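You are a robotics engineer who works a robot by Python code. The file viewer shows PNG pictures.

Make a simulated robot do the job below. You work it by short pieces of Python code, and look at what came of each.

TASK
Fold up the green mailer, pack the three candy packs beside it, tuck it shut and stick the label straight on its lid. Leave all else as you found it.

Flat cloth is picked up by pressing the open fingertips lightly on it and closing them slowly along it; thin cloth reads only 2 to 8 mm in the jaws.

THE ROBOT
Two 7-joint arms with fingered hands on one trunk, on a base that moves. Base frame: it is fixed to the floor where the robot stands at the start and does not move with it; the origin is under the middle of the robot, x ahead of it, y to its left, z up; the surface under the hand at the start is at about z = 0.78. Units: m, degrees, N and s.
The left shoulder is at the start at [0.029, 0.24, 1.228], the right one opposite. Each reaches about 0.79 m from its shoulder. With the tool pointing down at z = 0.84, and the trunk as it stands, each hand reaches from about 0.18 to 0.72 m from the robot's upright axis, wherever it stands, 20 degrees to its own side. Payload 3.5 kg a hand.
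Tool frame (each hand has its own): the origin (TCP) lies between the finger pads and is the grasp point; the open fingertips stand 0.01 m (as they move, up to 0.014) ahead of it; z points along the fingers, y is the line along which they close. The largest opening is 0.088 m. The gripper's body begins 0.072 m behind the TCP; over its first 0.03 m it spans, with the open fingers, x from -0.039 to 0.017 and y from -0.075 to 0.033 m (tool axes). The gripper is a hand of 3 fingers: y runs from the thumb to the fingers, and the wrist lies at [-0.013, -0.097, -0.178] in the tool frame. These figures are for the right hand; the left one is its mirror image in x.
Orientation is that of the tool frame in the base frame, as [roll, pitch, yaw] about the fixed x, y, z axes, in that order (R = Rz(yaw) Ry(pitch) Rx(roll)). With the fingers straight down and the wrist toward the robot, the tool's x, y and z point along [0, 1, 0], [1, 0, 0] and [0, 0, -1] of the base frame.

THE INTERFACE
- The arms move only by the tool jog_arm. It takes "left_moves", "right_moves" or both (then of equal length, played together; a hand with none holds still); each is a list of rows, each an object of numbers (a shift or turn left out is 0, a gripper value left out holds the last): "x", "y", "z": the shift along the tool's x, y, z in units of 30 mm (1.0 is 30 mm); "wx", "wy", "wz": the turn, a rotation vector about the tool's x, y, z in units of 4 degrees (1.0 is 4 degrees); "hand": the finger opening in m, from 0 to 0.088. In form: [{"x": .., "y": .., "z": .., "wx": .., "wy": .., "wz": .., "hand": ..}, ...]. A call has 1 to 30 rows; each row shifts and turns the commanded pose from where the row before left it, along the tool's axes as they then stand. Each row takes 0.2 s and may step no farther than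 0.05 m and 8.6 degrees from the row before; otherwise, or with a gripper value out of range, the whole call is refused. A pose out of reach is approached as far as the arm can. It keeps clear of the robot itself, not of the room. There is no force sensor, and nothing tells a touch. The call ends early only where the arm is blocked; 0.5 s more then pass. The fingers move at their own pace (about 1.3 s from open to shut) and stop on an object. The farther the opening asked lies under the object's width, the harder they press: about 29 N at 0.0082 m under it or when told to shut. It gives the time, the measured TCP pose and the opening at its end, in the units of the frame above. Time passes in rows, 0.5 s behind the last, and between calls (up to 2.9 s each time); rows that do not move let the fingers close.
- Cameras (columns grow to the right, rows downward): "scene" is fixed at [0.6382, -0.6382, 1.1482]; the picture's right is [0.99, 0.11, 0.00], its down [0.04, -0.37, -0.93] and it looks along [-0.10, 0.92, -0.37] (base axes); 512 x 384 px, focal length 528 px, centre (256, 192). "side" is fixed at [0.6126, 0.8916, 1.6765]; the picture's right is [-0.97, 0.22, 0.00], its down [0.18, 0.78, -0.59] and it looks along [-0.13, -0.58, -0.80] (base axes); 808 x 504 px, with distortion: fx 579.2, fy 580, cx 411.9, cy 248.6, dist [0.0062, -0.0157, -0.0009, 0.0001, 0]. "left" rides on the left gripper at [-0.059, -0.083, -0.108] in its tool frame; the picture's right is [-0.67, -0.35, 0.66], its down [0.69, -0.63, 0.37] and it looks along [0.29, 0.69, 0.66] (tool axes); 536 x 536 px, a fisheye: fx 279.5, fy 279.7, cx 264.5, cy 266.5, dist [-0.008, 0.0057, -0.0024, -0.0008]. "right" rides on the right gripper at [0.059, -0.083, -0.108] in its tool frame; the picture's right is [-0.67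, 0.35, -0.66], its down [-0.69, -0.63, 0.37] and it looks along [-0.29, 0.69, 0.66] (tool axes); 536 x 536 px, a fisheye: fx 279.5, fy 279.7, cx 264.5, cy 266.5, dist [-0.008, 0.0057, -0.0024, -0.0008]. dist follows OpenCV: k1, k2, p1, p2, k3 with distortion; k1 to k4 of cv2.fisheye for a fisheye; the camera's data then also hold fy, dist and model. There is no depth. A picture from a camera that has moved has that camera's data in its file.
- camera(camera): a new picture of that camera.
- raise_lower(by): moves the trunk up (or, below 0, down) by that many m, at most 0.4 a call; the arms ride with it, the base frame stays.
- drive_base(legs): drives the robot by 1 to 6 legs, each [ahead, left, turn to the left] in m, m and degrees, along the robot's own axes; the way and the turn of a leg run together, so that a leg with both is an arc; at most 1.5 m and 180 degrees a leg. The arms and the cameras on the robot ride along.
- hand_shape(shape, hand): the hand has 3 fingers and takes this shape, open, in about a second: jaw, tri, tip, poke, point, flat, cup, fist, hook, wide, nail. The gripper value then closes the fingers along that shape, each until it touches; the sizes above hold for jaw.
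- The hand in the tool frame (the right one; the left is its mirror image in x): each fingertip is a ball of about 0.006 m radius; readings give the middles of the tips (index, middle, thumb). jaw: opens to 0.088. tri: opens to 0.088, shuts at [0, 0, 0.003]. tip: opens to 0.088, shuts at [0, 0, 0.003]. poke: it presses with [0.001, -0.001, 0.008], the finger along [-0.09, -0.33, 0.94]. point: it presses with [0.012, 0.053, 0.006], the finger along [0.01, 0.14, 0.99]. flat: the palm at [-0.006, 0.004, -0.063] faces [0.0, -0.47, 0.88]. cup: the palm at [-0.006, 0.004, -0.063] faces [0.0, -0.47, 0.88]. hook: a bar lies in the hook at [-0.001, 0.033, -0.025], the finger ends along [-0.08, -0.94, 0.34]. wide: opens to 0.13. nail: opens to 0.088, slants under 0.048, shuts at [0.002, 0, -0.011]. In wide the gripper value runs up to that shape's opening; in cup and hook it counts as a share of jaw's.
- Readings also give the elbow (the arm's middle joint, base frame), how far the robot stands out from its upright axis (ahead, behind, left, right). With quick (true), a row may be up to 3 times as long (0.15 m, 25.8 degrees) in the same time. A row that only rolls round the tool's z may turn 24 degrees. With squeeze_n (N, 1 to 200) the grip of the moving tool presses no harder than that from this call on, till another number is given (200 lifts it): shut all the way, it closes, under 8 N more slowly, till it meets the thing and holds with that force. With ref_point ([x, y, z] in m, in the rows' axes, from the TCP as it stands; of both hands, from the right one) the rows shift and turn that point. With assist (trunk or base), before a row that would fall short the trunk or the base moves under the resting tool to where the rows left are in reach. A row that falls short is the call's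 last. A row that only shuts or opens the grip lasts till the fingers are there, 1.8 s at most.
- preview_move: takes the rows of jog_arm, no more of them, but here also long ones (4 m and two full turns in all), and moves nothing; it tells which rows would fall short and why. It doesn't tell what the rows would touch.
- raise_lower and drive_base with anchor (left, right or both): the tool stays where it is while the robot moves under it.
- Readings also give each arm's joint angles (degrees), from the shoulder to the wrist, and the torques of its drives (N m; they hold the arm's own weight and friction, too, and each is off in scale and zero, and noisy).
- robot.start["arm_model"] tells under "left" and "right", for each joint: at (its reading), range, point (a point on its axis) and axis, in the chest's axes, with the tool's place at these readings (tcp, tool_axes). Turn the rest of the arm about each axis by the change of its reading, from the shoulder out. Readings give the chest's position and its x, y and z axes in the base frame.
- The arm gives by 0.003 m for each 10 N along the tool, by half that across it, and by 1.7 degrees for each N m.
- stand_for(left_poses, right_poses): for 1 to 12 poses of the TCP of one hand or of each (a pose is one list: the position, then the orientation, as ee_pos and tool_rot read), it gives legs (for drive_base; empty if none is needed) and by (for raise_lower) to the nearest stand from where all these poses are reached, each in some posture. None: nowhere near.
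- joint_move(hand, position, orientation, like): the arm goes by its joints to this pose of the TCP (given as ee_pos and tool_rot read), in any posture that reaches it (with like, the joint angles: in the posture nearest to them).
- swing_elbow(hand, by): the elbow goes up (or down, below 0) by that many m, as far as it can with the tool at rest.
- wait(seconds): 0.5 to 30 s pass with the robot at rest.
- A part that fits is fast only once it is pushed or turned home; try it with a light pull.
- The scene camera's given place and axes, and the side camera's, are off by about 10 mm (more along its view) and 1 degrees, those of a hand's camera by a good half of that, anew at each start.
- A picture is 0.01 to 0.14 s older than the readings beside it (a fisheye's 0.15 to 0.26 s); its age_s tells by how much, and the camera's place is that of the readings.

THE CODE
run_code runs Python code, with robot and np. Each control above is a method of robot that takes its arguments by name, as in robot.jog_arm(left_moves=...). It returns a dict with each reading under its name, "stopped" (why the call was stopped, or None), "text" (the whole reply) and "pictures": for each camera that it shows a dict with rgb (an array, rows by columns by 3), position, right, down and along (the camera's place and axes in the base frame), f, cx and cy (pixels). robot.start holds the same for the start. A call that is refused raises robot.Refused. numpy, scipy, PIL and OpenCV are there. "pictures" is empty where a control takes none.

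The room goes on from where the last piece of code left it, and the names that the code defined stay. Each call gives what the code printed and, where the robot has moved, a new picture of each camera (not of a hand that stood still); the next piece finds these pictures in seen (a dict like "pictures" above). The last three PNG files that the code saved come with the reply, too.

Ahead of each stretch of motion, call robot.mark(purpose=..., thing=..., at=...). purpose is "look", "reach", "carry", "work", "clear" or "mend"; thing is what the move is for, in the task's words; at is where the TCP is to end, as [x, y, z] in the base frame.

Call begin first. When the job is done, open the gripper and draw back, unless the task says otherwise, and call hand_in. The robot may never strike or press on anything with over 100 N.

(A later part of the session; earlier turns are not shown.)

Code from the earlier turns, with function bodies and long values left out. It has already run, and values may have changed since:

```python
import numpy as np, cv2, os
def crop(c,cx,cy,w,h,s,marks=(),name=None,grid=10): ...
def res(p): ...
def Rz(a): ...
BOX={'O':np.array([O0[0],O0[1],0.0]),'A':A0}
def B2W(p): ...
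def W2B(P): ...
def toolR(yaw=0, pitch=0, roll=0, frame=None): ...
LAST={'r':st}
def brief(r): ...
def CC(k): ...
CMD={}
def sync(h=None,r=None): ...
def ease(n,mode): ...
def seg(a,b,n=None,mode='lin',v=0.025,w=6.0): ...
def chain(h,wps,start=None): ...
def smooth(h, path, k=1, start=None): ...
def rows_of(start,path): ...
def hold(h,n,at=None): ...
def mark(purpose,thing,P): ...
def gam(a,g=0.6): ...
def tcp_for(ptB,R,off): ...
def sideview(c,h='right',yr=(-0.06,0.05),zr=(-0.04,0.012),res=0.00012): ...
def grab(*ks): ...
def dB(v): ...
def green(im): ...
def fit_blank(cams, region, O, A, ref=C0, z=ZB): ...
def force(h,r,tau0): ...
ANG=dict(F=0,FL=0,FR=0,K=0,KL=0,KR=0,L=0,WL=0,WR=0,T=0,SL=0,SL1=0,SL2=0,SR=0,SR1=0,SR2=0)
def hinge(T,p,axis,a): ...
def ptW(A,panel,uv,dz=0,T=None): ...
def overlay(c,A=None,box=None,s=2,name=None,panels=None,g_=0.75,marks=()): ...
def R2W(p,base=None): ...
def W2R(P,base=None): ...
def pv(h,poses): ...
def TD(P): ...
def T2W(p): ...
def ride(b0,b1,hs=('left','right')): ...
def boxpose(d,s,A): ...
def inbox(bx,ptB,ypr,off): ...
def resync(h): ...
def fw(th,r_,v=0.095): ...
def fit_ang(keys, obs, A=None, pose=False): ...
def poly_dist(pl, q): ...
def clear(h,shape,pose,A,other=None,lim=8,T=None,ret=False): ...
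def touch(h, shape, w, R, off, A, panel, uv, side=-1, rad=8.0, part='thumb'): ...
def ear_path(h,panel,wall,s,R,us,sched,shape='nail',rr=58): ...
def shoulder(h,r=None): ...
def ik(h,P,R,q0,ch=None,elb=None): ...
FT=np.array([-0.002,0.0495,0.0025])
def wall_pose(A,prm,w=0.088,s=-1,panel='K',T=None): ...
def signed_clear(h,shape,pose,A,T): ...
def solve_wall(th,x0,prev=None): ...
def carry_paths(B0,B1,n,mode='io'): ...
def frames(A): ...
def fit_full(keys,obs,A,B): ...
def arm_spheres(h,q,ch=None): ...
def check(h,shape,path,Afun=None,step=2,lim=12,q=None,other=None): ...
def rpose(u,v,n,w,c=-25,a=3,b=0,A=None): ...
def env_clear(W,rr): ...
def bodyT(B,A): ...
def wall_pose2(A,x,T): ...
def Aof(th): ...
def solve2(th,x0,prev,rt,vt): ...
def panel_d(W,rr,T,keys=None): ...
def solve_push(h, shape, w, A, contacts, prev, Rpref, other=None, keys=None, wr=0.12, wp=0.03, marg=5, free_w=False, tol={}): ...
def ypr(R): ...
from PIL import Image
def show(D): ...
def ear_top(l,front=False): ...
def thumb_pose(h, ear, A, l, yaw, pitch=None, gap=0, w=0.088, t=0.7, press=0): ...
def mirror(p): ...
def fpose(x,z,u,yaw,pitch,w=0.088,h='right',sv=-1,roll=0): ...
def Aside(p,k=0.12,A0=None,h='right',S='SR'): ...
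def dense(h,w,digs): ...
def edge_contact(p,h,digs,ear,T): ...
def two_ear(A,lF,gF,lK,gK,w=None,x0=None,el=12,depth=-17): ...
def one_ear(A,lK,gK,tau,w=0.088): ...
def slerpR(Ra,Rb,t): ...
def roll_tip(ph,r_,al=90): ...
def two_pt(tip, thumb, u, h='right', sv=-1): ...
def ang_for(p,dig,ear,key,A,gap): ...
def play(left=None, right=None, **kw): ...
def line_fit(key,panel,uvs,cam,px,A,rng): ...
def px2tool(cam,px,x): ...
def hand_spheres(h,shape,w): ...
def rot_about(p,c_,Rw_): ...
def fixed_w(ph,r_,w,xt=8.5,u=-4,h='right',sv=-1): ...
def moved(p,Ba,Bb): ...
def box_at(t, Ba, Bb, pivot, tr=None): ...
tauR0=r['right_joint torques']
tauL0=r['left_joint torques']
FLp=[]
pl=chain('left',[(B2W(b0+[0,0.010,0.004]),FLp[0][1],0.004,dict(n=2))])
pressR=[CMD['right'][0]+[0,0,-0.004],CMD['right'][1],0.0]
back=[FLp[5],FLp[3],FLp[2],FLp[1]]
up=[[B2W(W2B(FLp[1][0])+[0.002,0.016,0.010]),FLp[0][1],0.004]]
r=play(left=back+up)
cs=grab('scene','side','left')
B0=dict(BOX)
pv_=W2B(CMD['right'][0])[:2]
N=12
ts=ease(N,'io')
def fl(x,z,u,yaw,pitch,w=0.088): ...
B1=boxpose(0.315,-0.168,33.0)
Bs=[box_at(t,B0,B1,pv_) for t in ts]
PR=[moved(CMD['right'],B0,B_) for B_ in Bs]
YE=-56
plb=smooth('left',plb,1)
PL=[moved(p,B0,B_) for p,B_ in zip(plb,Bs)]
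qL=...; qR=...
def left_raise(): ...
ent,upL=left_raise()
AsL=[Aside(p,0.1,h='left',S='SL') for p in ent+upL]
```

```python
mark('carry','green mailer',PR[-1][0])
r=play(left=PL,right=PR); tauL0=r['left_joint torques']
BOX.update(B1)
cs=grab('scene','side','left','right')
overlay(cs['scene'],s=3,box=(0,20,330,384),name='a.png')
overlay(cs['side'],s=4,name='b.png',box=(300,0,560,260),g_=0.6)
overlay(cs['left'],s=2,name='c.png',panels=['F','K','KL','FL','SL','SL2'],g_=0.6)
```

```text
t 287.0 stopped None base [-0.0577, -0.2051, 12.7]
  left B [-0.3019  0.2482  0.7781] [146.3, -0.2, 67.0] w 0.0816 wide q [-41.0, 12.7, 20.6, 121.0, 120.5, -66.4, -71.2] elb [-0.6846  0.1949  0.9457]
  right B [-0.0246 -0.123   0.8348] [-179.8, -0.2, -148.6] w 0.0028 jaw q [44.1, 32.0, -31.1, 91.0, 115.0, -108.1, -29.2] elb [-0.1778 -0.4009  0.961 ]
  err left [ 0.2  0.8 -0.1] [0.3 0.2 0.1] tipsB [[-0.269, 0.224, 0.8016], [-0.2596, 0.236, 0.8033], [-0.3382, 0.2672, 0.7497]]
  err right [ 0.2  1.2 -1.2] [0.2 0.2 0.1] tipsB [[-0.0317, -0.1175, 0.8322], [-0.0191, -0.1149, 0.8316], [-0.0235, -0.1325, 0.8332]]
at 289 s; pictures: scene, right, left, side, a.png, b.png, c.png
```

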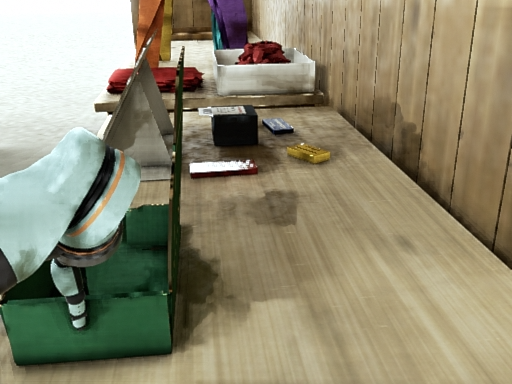

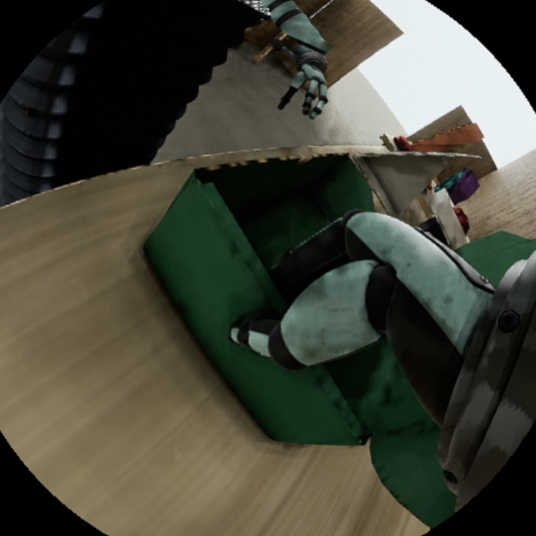

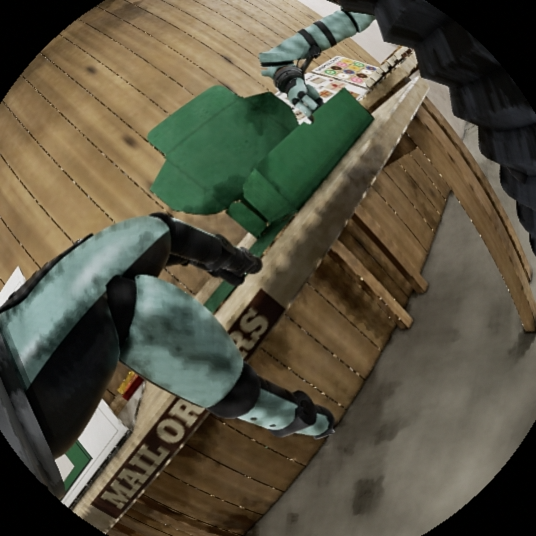

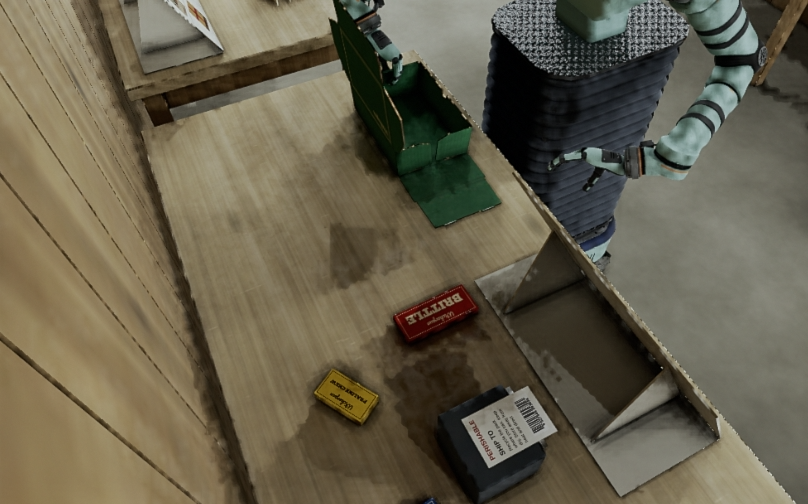

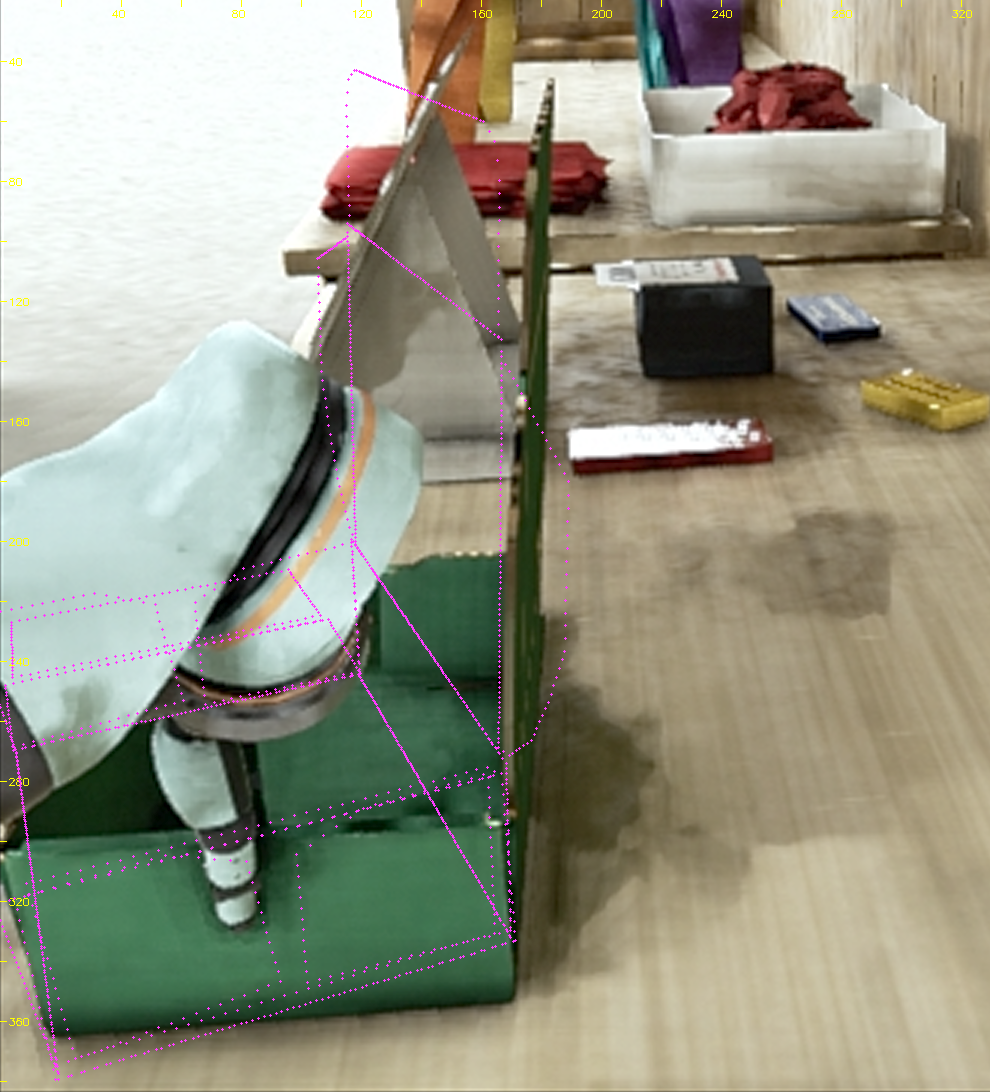

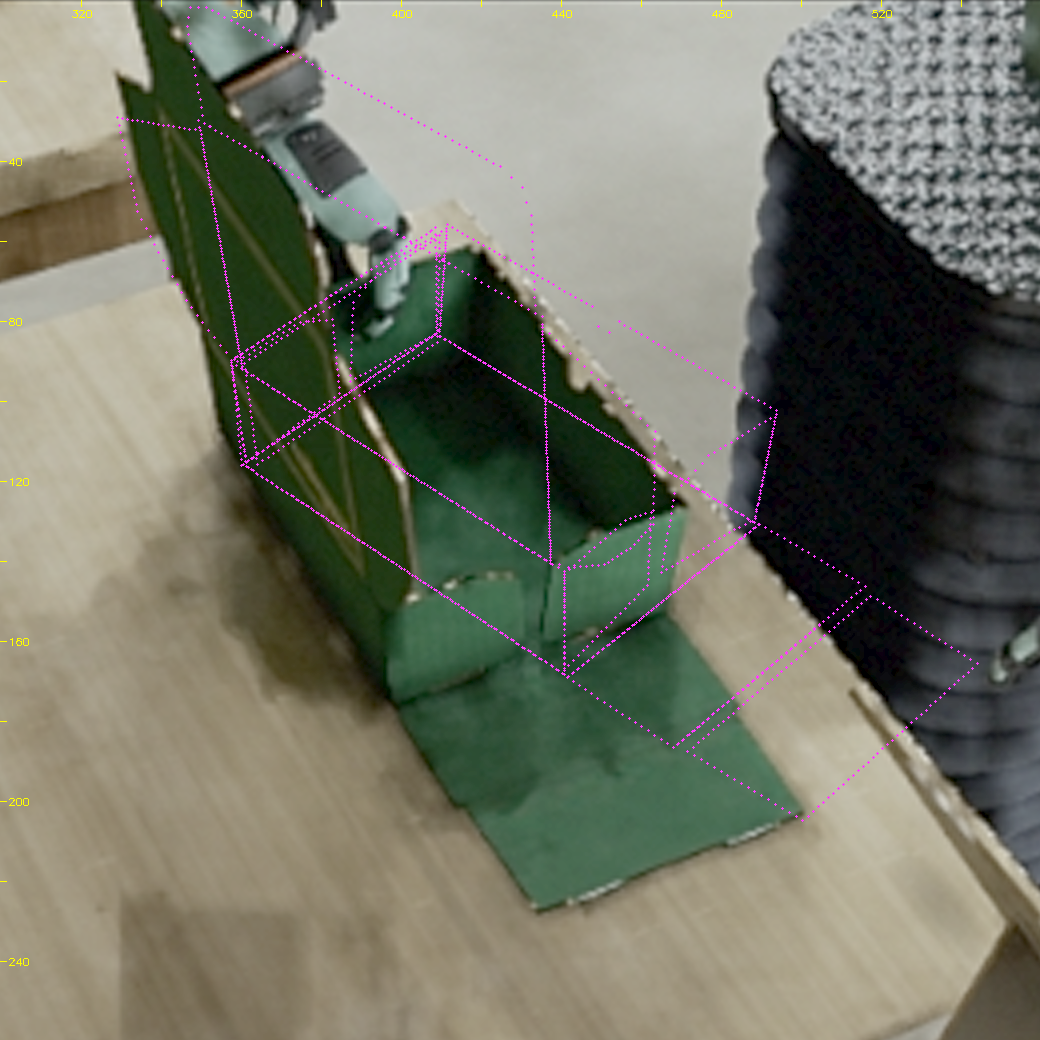

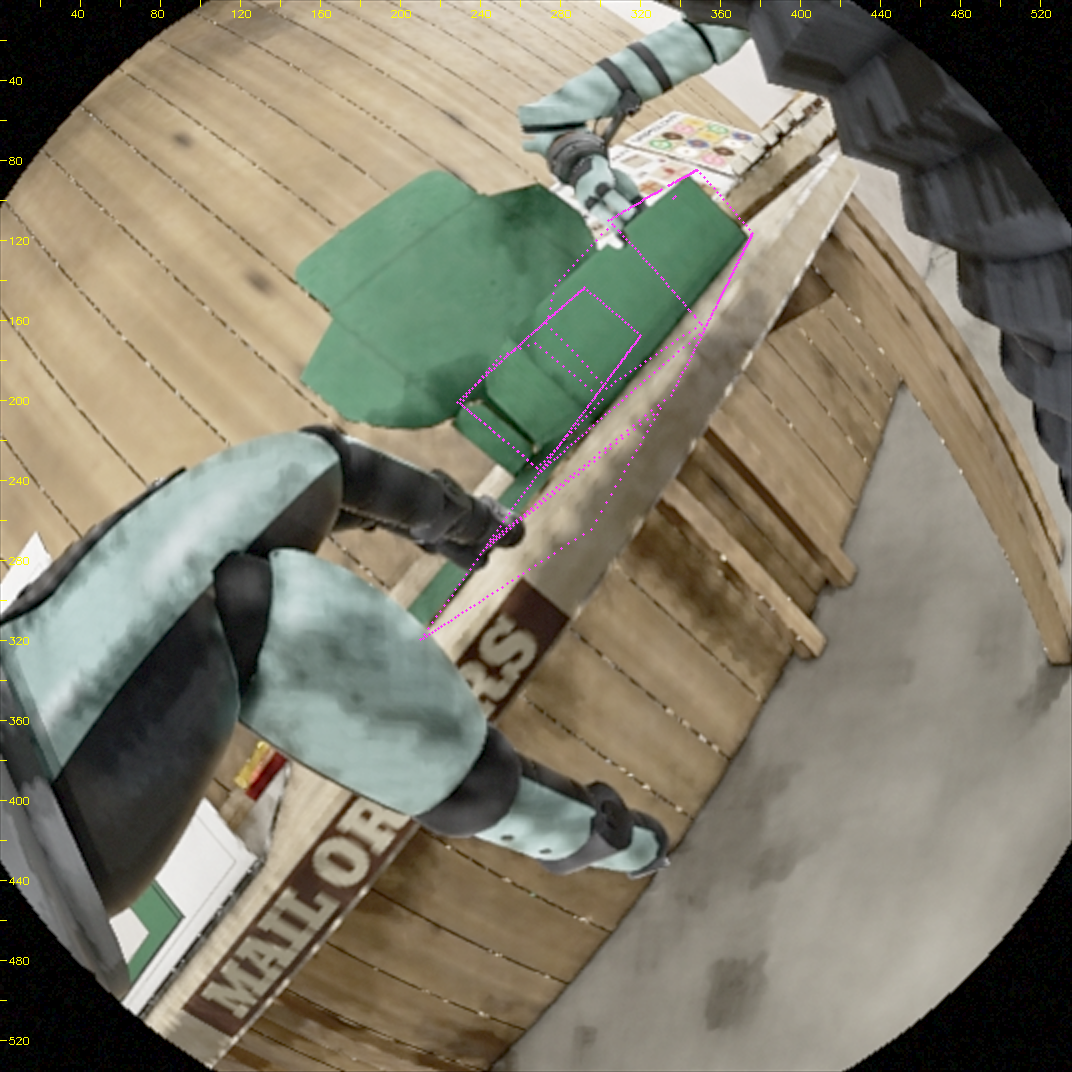

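```python
p=[CMD['right'][0]+[0,0,0.005],CMD['right'][1],0.0]
mark('mend','green mailer',p[0])
r=play(right=seg(CMD['right'],p,n=2)+[p])
cs=grab('scene','side','left','right')
overlay(cs['scene'],s=3,box=(0,20,330,384),name='a.png')
overlay(cs['side'],s=4,name='b.png',box=(300,0,560,260),g_=0.6)
```

```text
t 291.1 stopped None base [-0.0577, -0.2051, 12.7]
  left B [-0.0869  0.3353  0.7779] [146.3, -0.2, 67.0] w 0.0816 wide q [-40.9, 12.7, 20.6, 120.9, 120.5, -66.4, -71.1] elb [-0.4532  0.4673  0.9476]
  right B [-0.0127 -0.1193  0.8398] [180.0, -0.6, -148.5] w 0.002 jaw q [45.0, 32.3, -31.4, 90.8, 116.2, -108.4, -28.5] elb [-0.2716 -0.2991  0.9652]
  err right [ 0.8  3.5 -1.2] [ 0.   0.6 -0. ] tipsB [[-0.0165, -0.1236, 0.8403], [-0.0053, -0.1093, 0.8363], [0.0031, -0.1219, 0.8414]]
at 293 s; pictures: scene, right, side, a.png, b.png
```

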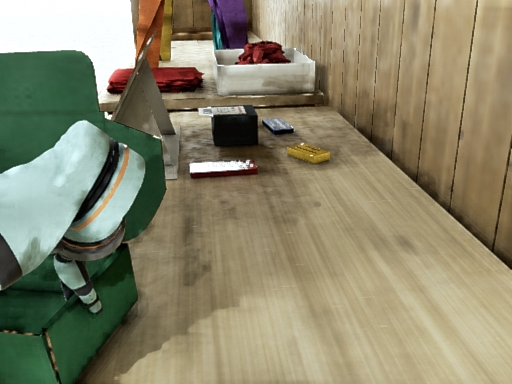

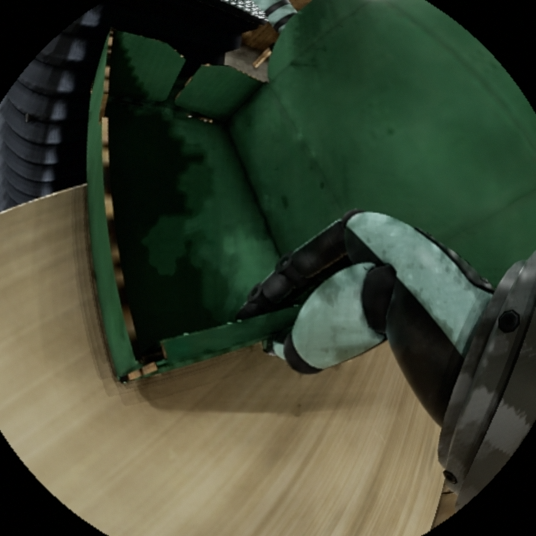

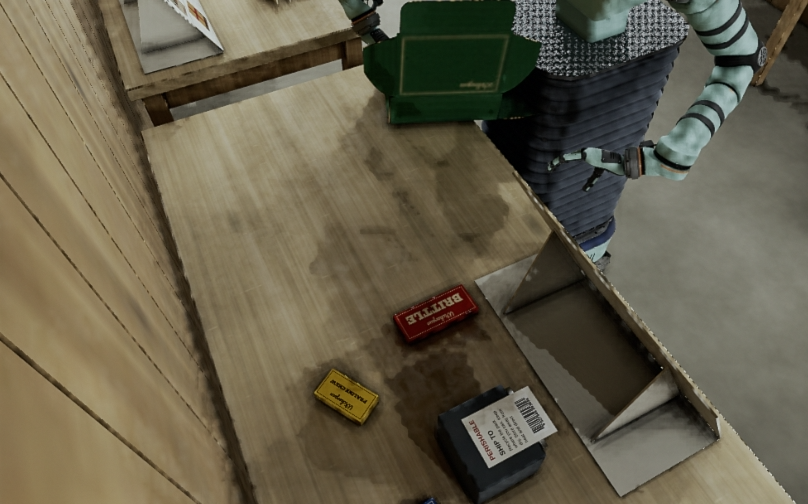

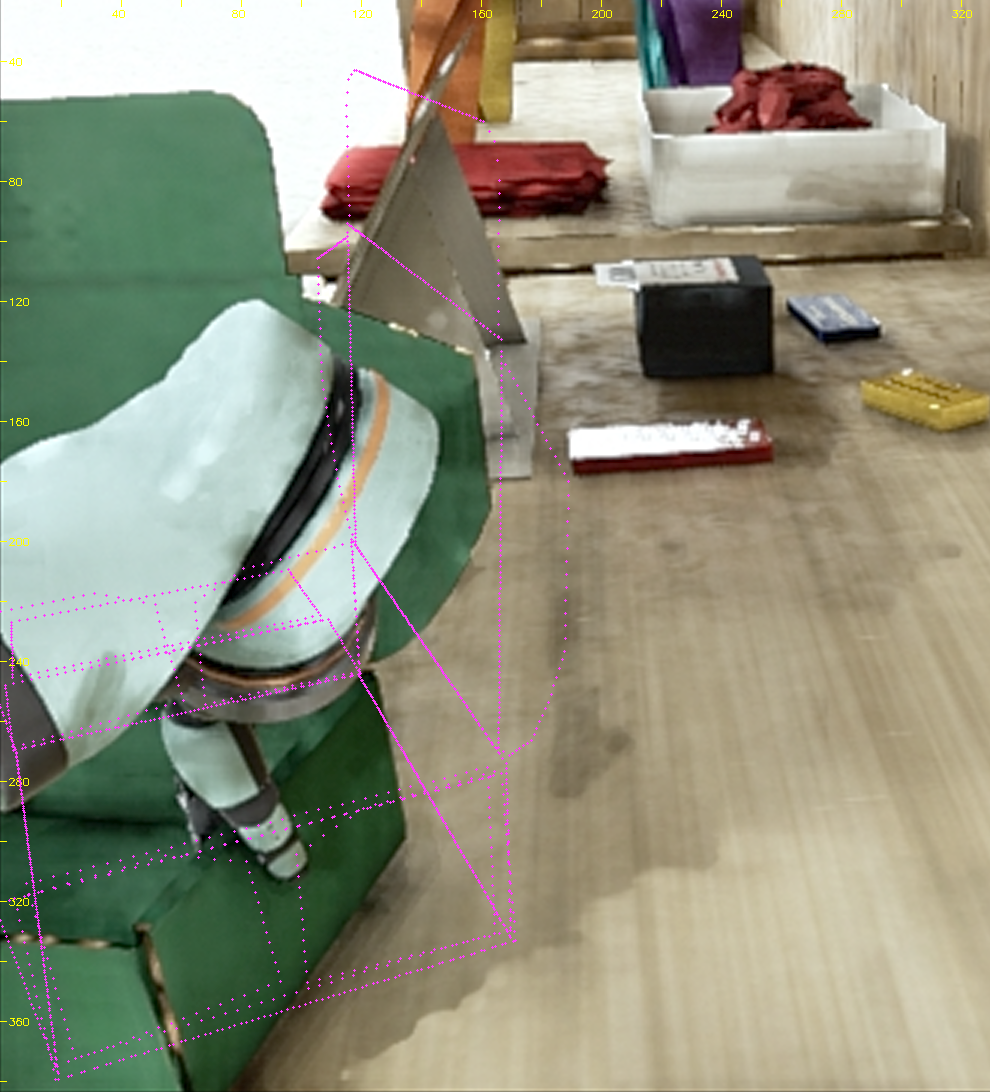

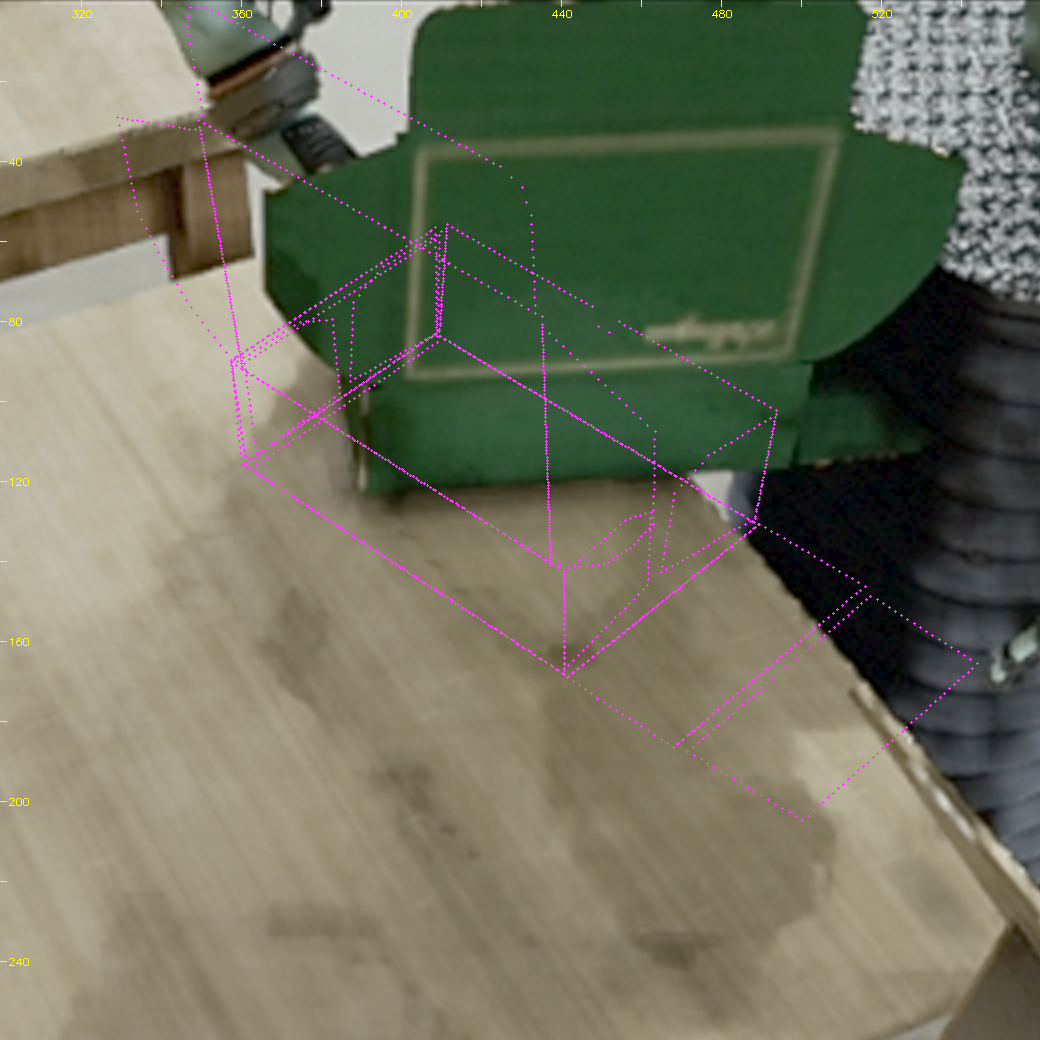

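```python
Image.fromarray(gam(crop(cs['side'],450,80,200,160,5),0.55)).save('a.png')
Image.fromarray(gam(crop(cs['right'],268,268,536,536,2,grid=20),0.55)).save('b.png')
Image.fromarray(gam(crop(cs['left'],268,268,536,536,2,grid=20),0.6)).save('c.png')
print(LAST['r']['right_fingertips'])
```

```text
[[0.0037, -0.0044, -0.0005], [-0.0072, 0.0102, 0.0034], [-0.0159, -0.0022, -0.0018]]
at 293 s; pictures: a.png, b.png, c.png
```

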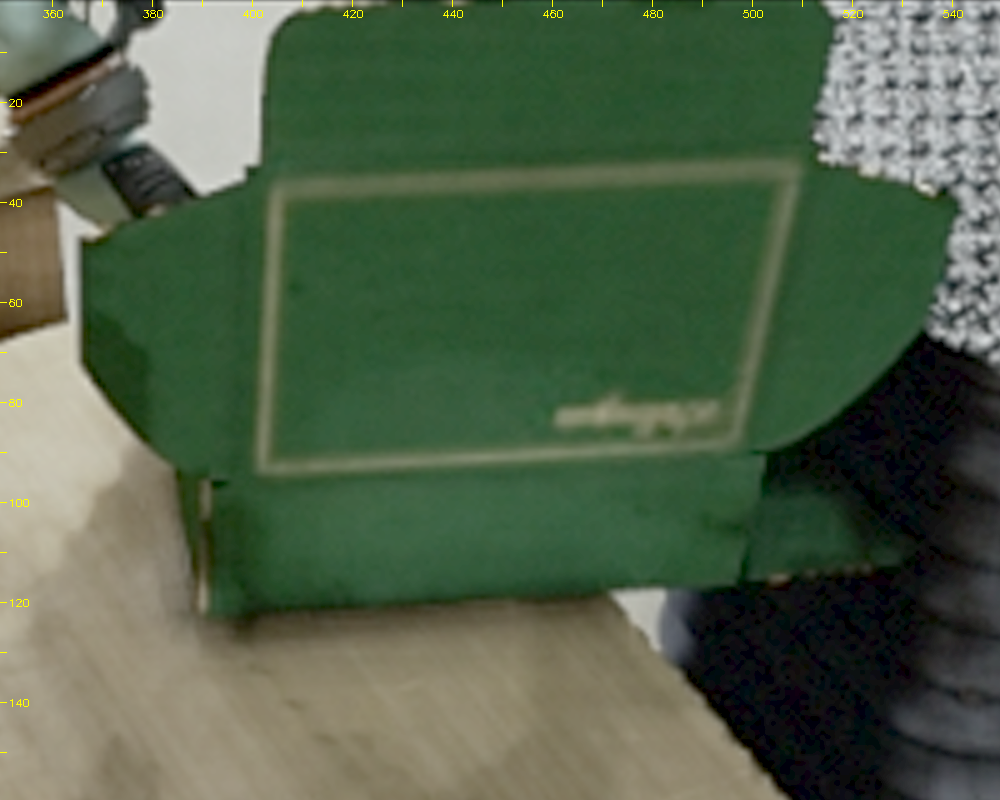

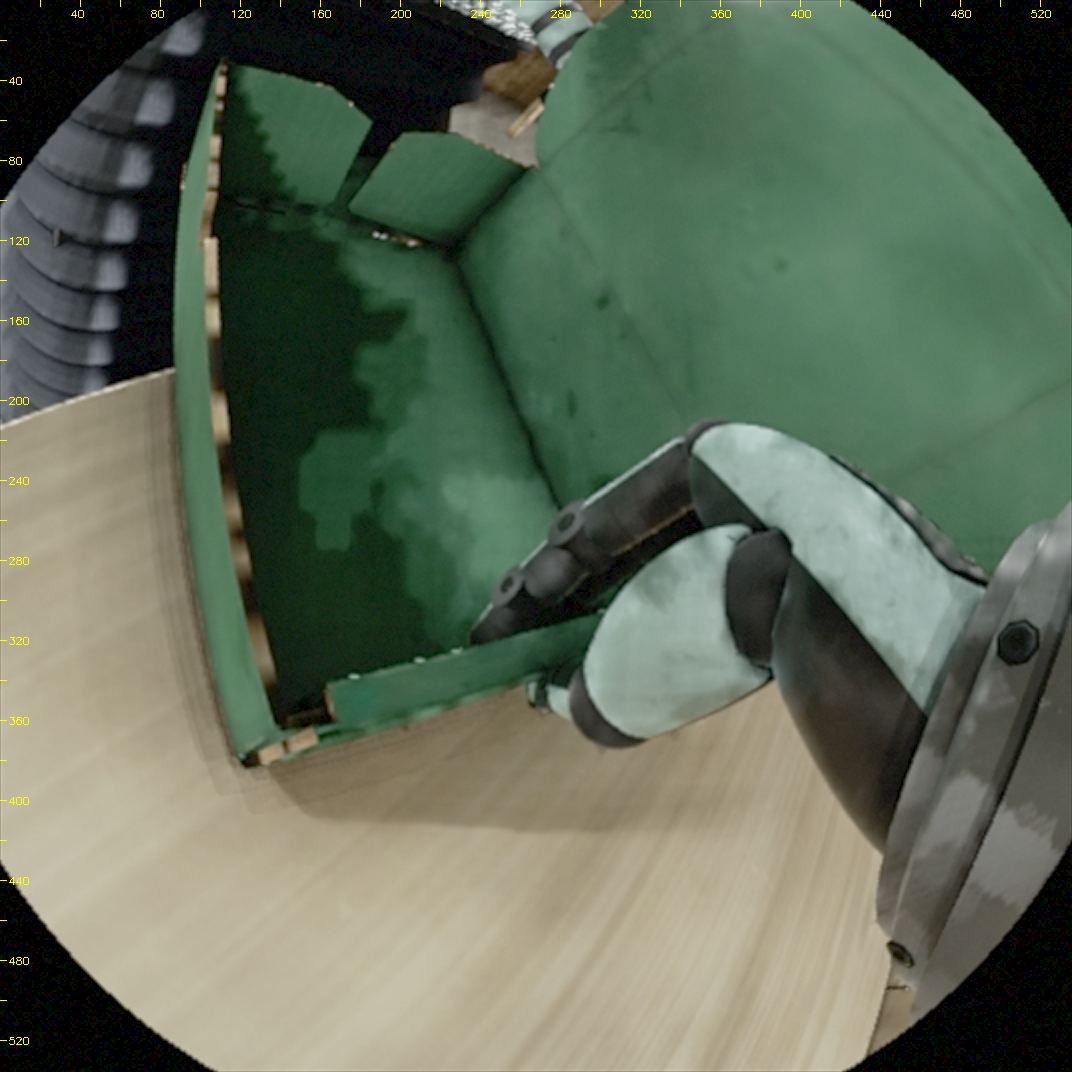

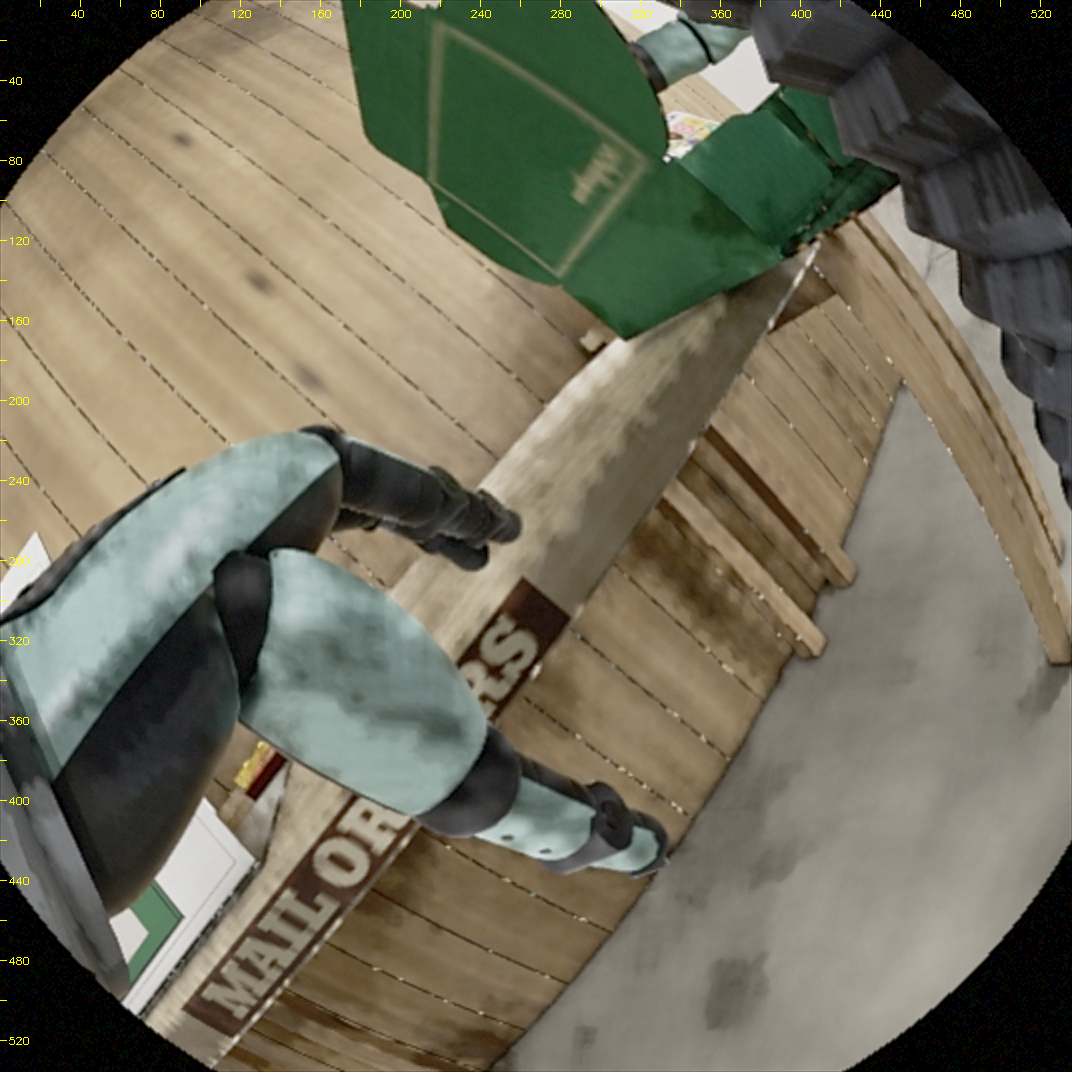

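```python
cs = grab('scene','side','left','right')
from PIL import Image
import inspect
for k in ['side','scene','right']:
    Image.fromarray(cs[k]['rgb']).resize((cs[k]['rgb'].shape[1]*2, cs[k]['rgb'].shape[0]*2), Image.LANCZOS).save(f'/tmp/cur_{k}.png')
print(BOX, ANG)
print({k:v for k,v in LAST['r'].items() if k not in ('text','pictures')})
```

```text
{'O': array([ 0.3447, -0.0928,  0.    ]), 'A': 33.0} {'F': np.float64(84.30091708641736), 'FL': 94, 'FR': 90, 'K': 87, 'KL': 95, 'KR': 90, 'L': np.float64(-1.8566172778860572), 'WL': 0, 'WR': 0, 'T': 0, 'SL': 0, 'SL1': 0, 'SL2': 0, 'SR': 90, 'SR1': 90, 'SR2': 90, 'bp': 0, 'br': 0, 'bz': 0, 'pu': 0.081, 'pv': 0}
{'stopped': None, 'time_s': 291.1, 'left_ee_pos': [0.0892, 0.141, 0.7779], 'left_tool_rot': [146.3, -0.2, 67.0], 'left_gripper_width': 0.0816, 'left_shape': 'wide', 'left_fingertips': [[-0.0046, 0.0488, 0.003], [0.0094, 0.0497, 0.0029], [-0.0007, -0.0499, 0.0009]], 'left_joint angles': [-40.9, 12.7, 20.6, 120.9, 120.5, -66.4, -71.1], 'left_joint torques': [-4.61, 3.47, 2.29, 4.48, 0.51, 0.17, -0.04], 'left_elbow': [-0.2899, 0.0522, 0.9476], 'right_ee_pos': [0.399, -0.1998, 0.8398], 'right_tool_rot': [180.0, -0.6, -148.5], 'right_gripper_width': 0.002, 'right_shape': 'jaw', 'right_fingertips': [[0.0037, -0.0044, -0.0005], [-0.0072, 0.0102, 0.0034], [-0.0159, -0.0022, -0.0018]], 'right_joint angles': [45.0, 32.3, -31.4, 90.8, 116.2, -108.4, -28.5], 'right_joint torques': [11.13, 3.4, 3.98, 3.97, 0.09, 0.16, -0.08], 'right_elbow': [0.2798, -0.4916, 0.9652], "right joints allow a turn about the tool's z of": [150.0, -200.0], 'trunk travel left (down, up)': [-0.234, 0.22], 'robot x, y, heading': [-0.0577, -0.2051, 12.7], 'stands out': [0.548, 0.259, 0.474, 0.433], 'chest position': [-0.0496, -0.2, 1.1573], 'chest axes':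 [[0.9673, 0.2176, -0.1302], [-0.2195, 0.9756, -0.0002], [0.127, 0.0288, 0.9915]]}
at 297 s; pictures: cur_side.png, cur_scene.png, cur_right.png
```

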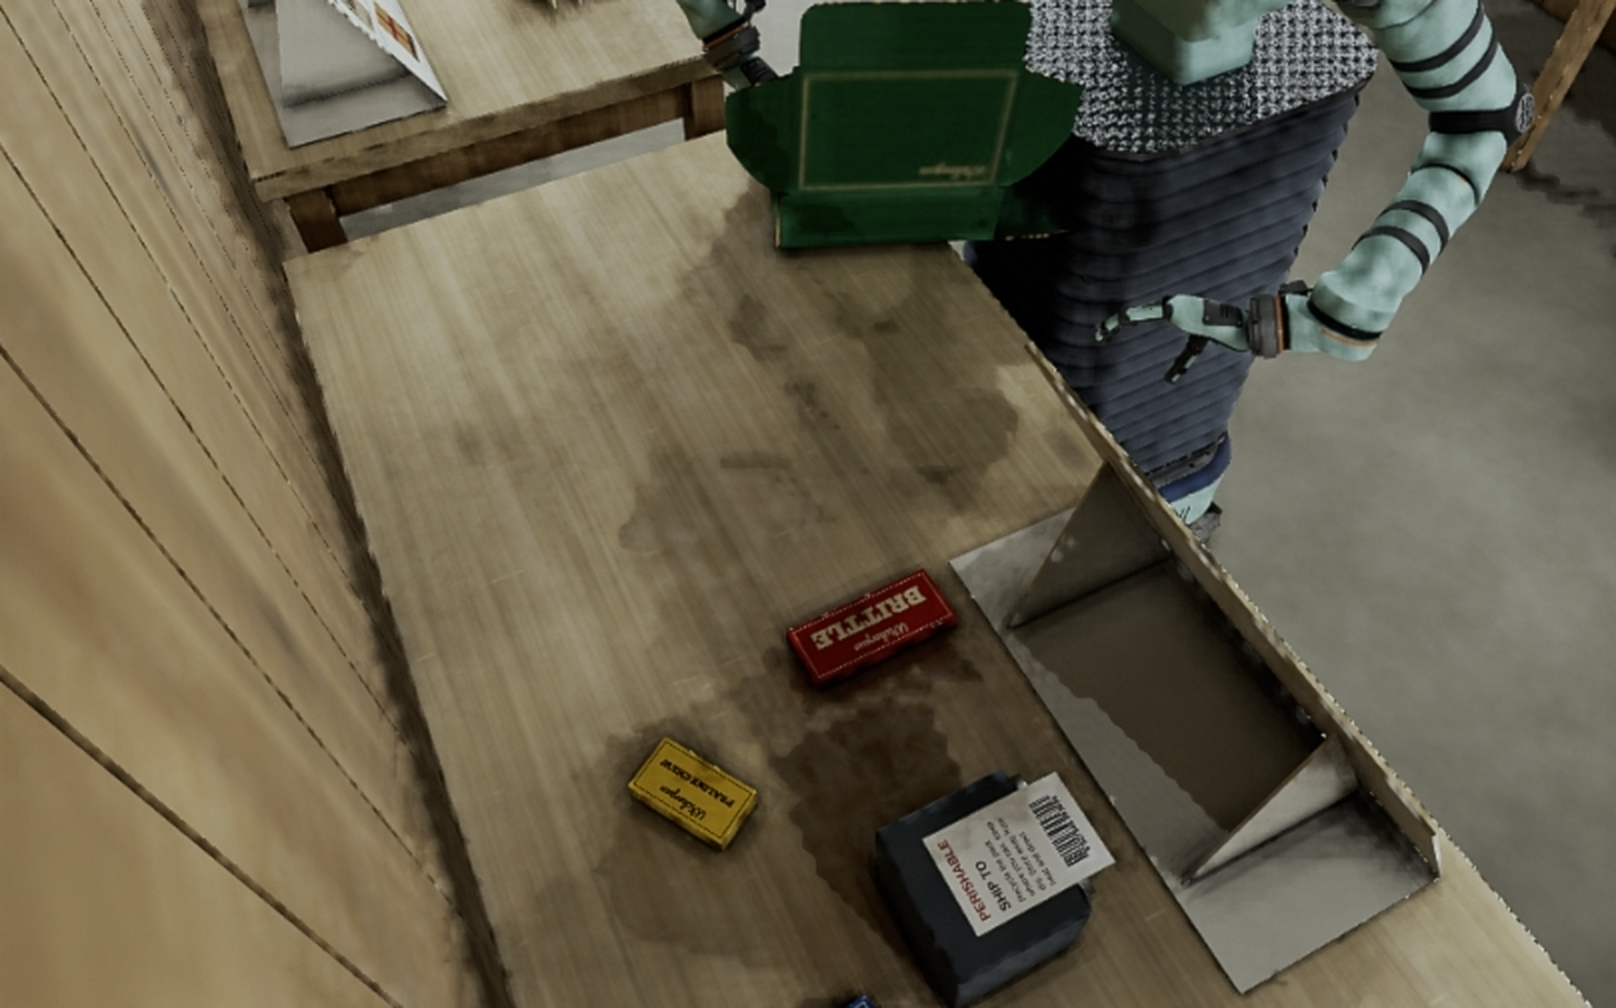

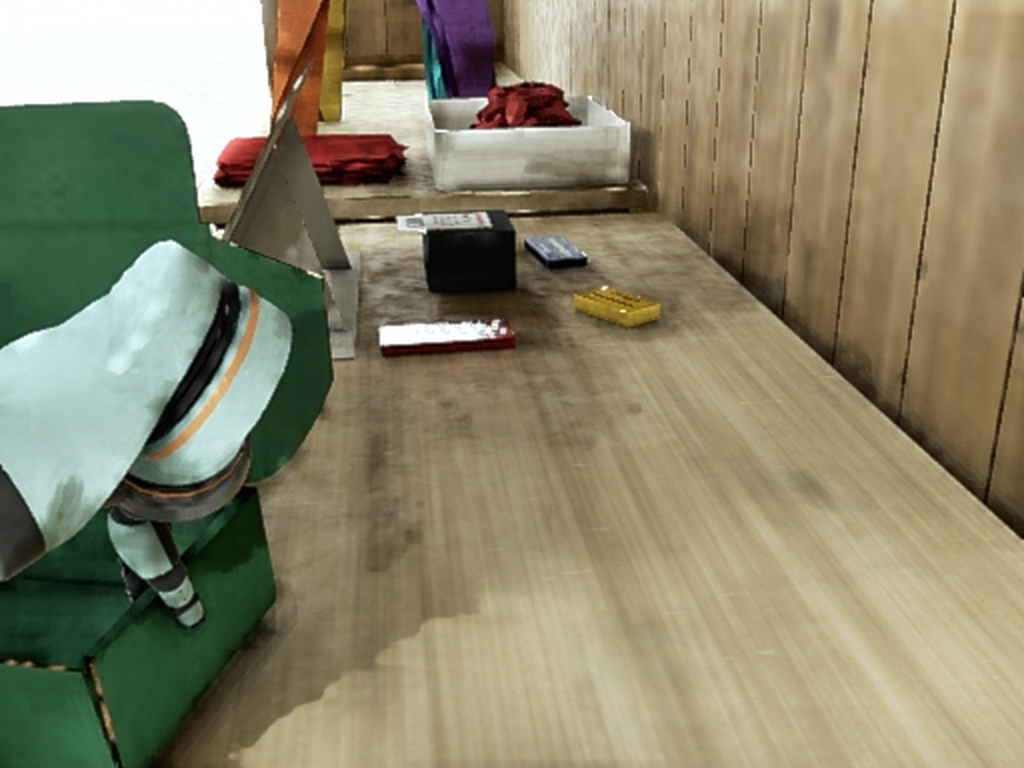

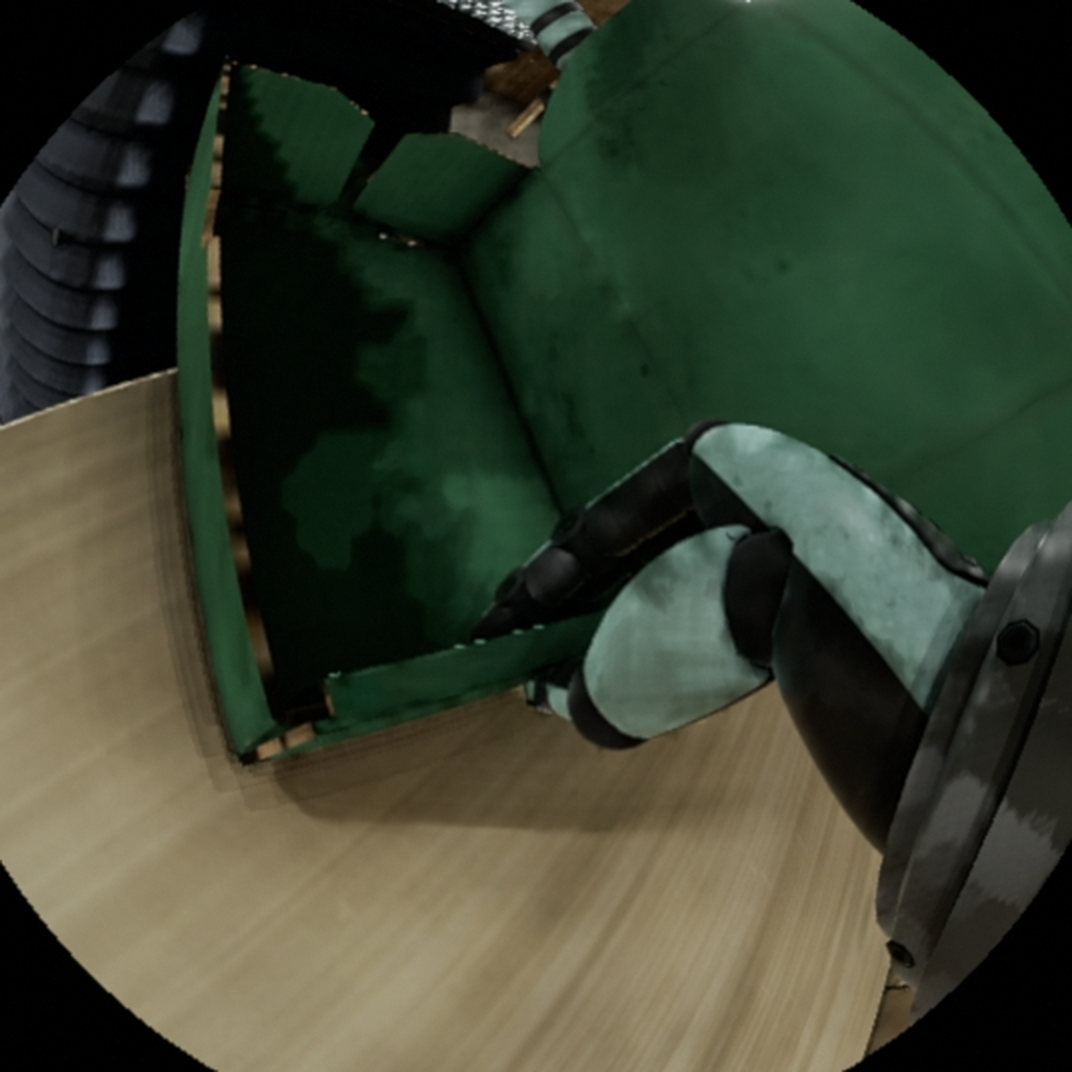

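```python
import inspect
obs=[(cs['side'],'B',(81,-125),(391,123)),(cs['side'],'B',(81,125),(498,116)),(cs['side'],'K',(157,-122),(391,96)),(cs['side'],'K',(157,122),(502,90)),
(cs['side'],'WR',(286,-180),(365.5,47.5)),(cs['side'],'WL',(286,180),(541,39)),
(cs['right'],'F',(-155.5,122),(112,31)),(cs['right'],'FL',(-137,199),(186,61)),(cs['right'],'KL',(138,199),(203,66)),(cs['right'],'K',(157,122),(263,85)),(cs['right'],'B',(81,125),(229,126)),(cs['right'],'F',(-155.5,-122),(135,378)),
(cs['left'],'K',(157,122),(338,82)),(cs['left'],'B',(81,125),(392,126)),(cs['left'],'B',(81,-125),(311,169)),
(cs['scene'],'SR',(-82,-199),(47,329)),(cs['scene'],'B',(82,-126),(135,299))]
A_,Bn=fit_full(['bp','br','bz','F','K','L'],obs,ANG,boxpose(0.24,-0.25,85))
A2_,Bn2=fit_full([],obs,ANG,boxpose(0.24,-0.25,85))
overlay(cs['side'],A_,None,2,'/tmp/o0.png') if False else None
Bs=dict(BOX); BOX.update(Bn)
overlay(cs['side'],A_,name='/tmp/o1.png'); overlay(cs['right'],A_,name='/tmp/o2.png'); overlay(cs['left'],A_,name='/tmp/o3.png')
BOX.update(Bs)
```

```text
{'bp': -0.574, 'br': -2.939, 'bz': 0.005, 'F': 84.278, 'K': 84.858, 'L': 0.015} [ 0.2471 -0.2339  0.    ] 83.3 [-3.7 -1.6 -2.8  0.3 -1.6 -0.3 -2.   1.  -4.1 -0.8 -1.2  1.8 -5.9 -4.4 -3.9 -0.3 -2.4  1.2  1.9 -4.4 -7.8 -2.8  1.8 -4.3 -7.3  0.7 -4.1  6.5  0.7
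  1.7  2.2  2.2  3.2  0.6]
{} [ 0.244  -0.2311  0.    ] 83.4 [-1.8  2.5 -0.8 -0.2 -1.4  3.6 -1.9  0.1 -7.   5.5 -3.8 -0.2 -1.9 -7.5 -0.9 -2.1 -3.2  1.1  2.5 -6.  -6.9 -5.8  1.7 -4.5 -8.2 -1.1 -3.9  4.7  5.1
  6.   5.4  9.   1.7  7. ]
at 297 s; pictures: o1.png, o2.png, o3.png
```

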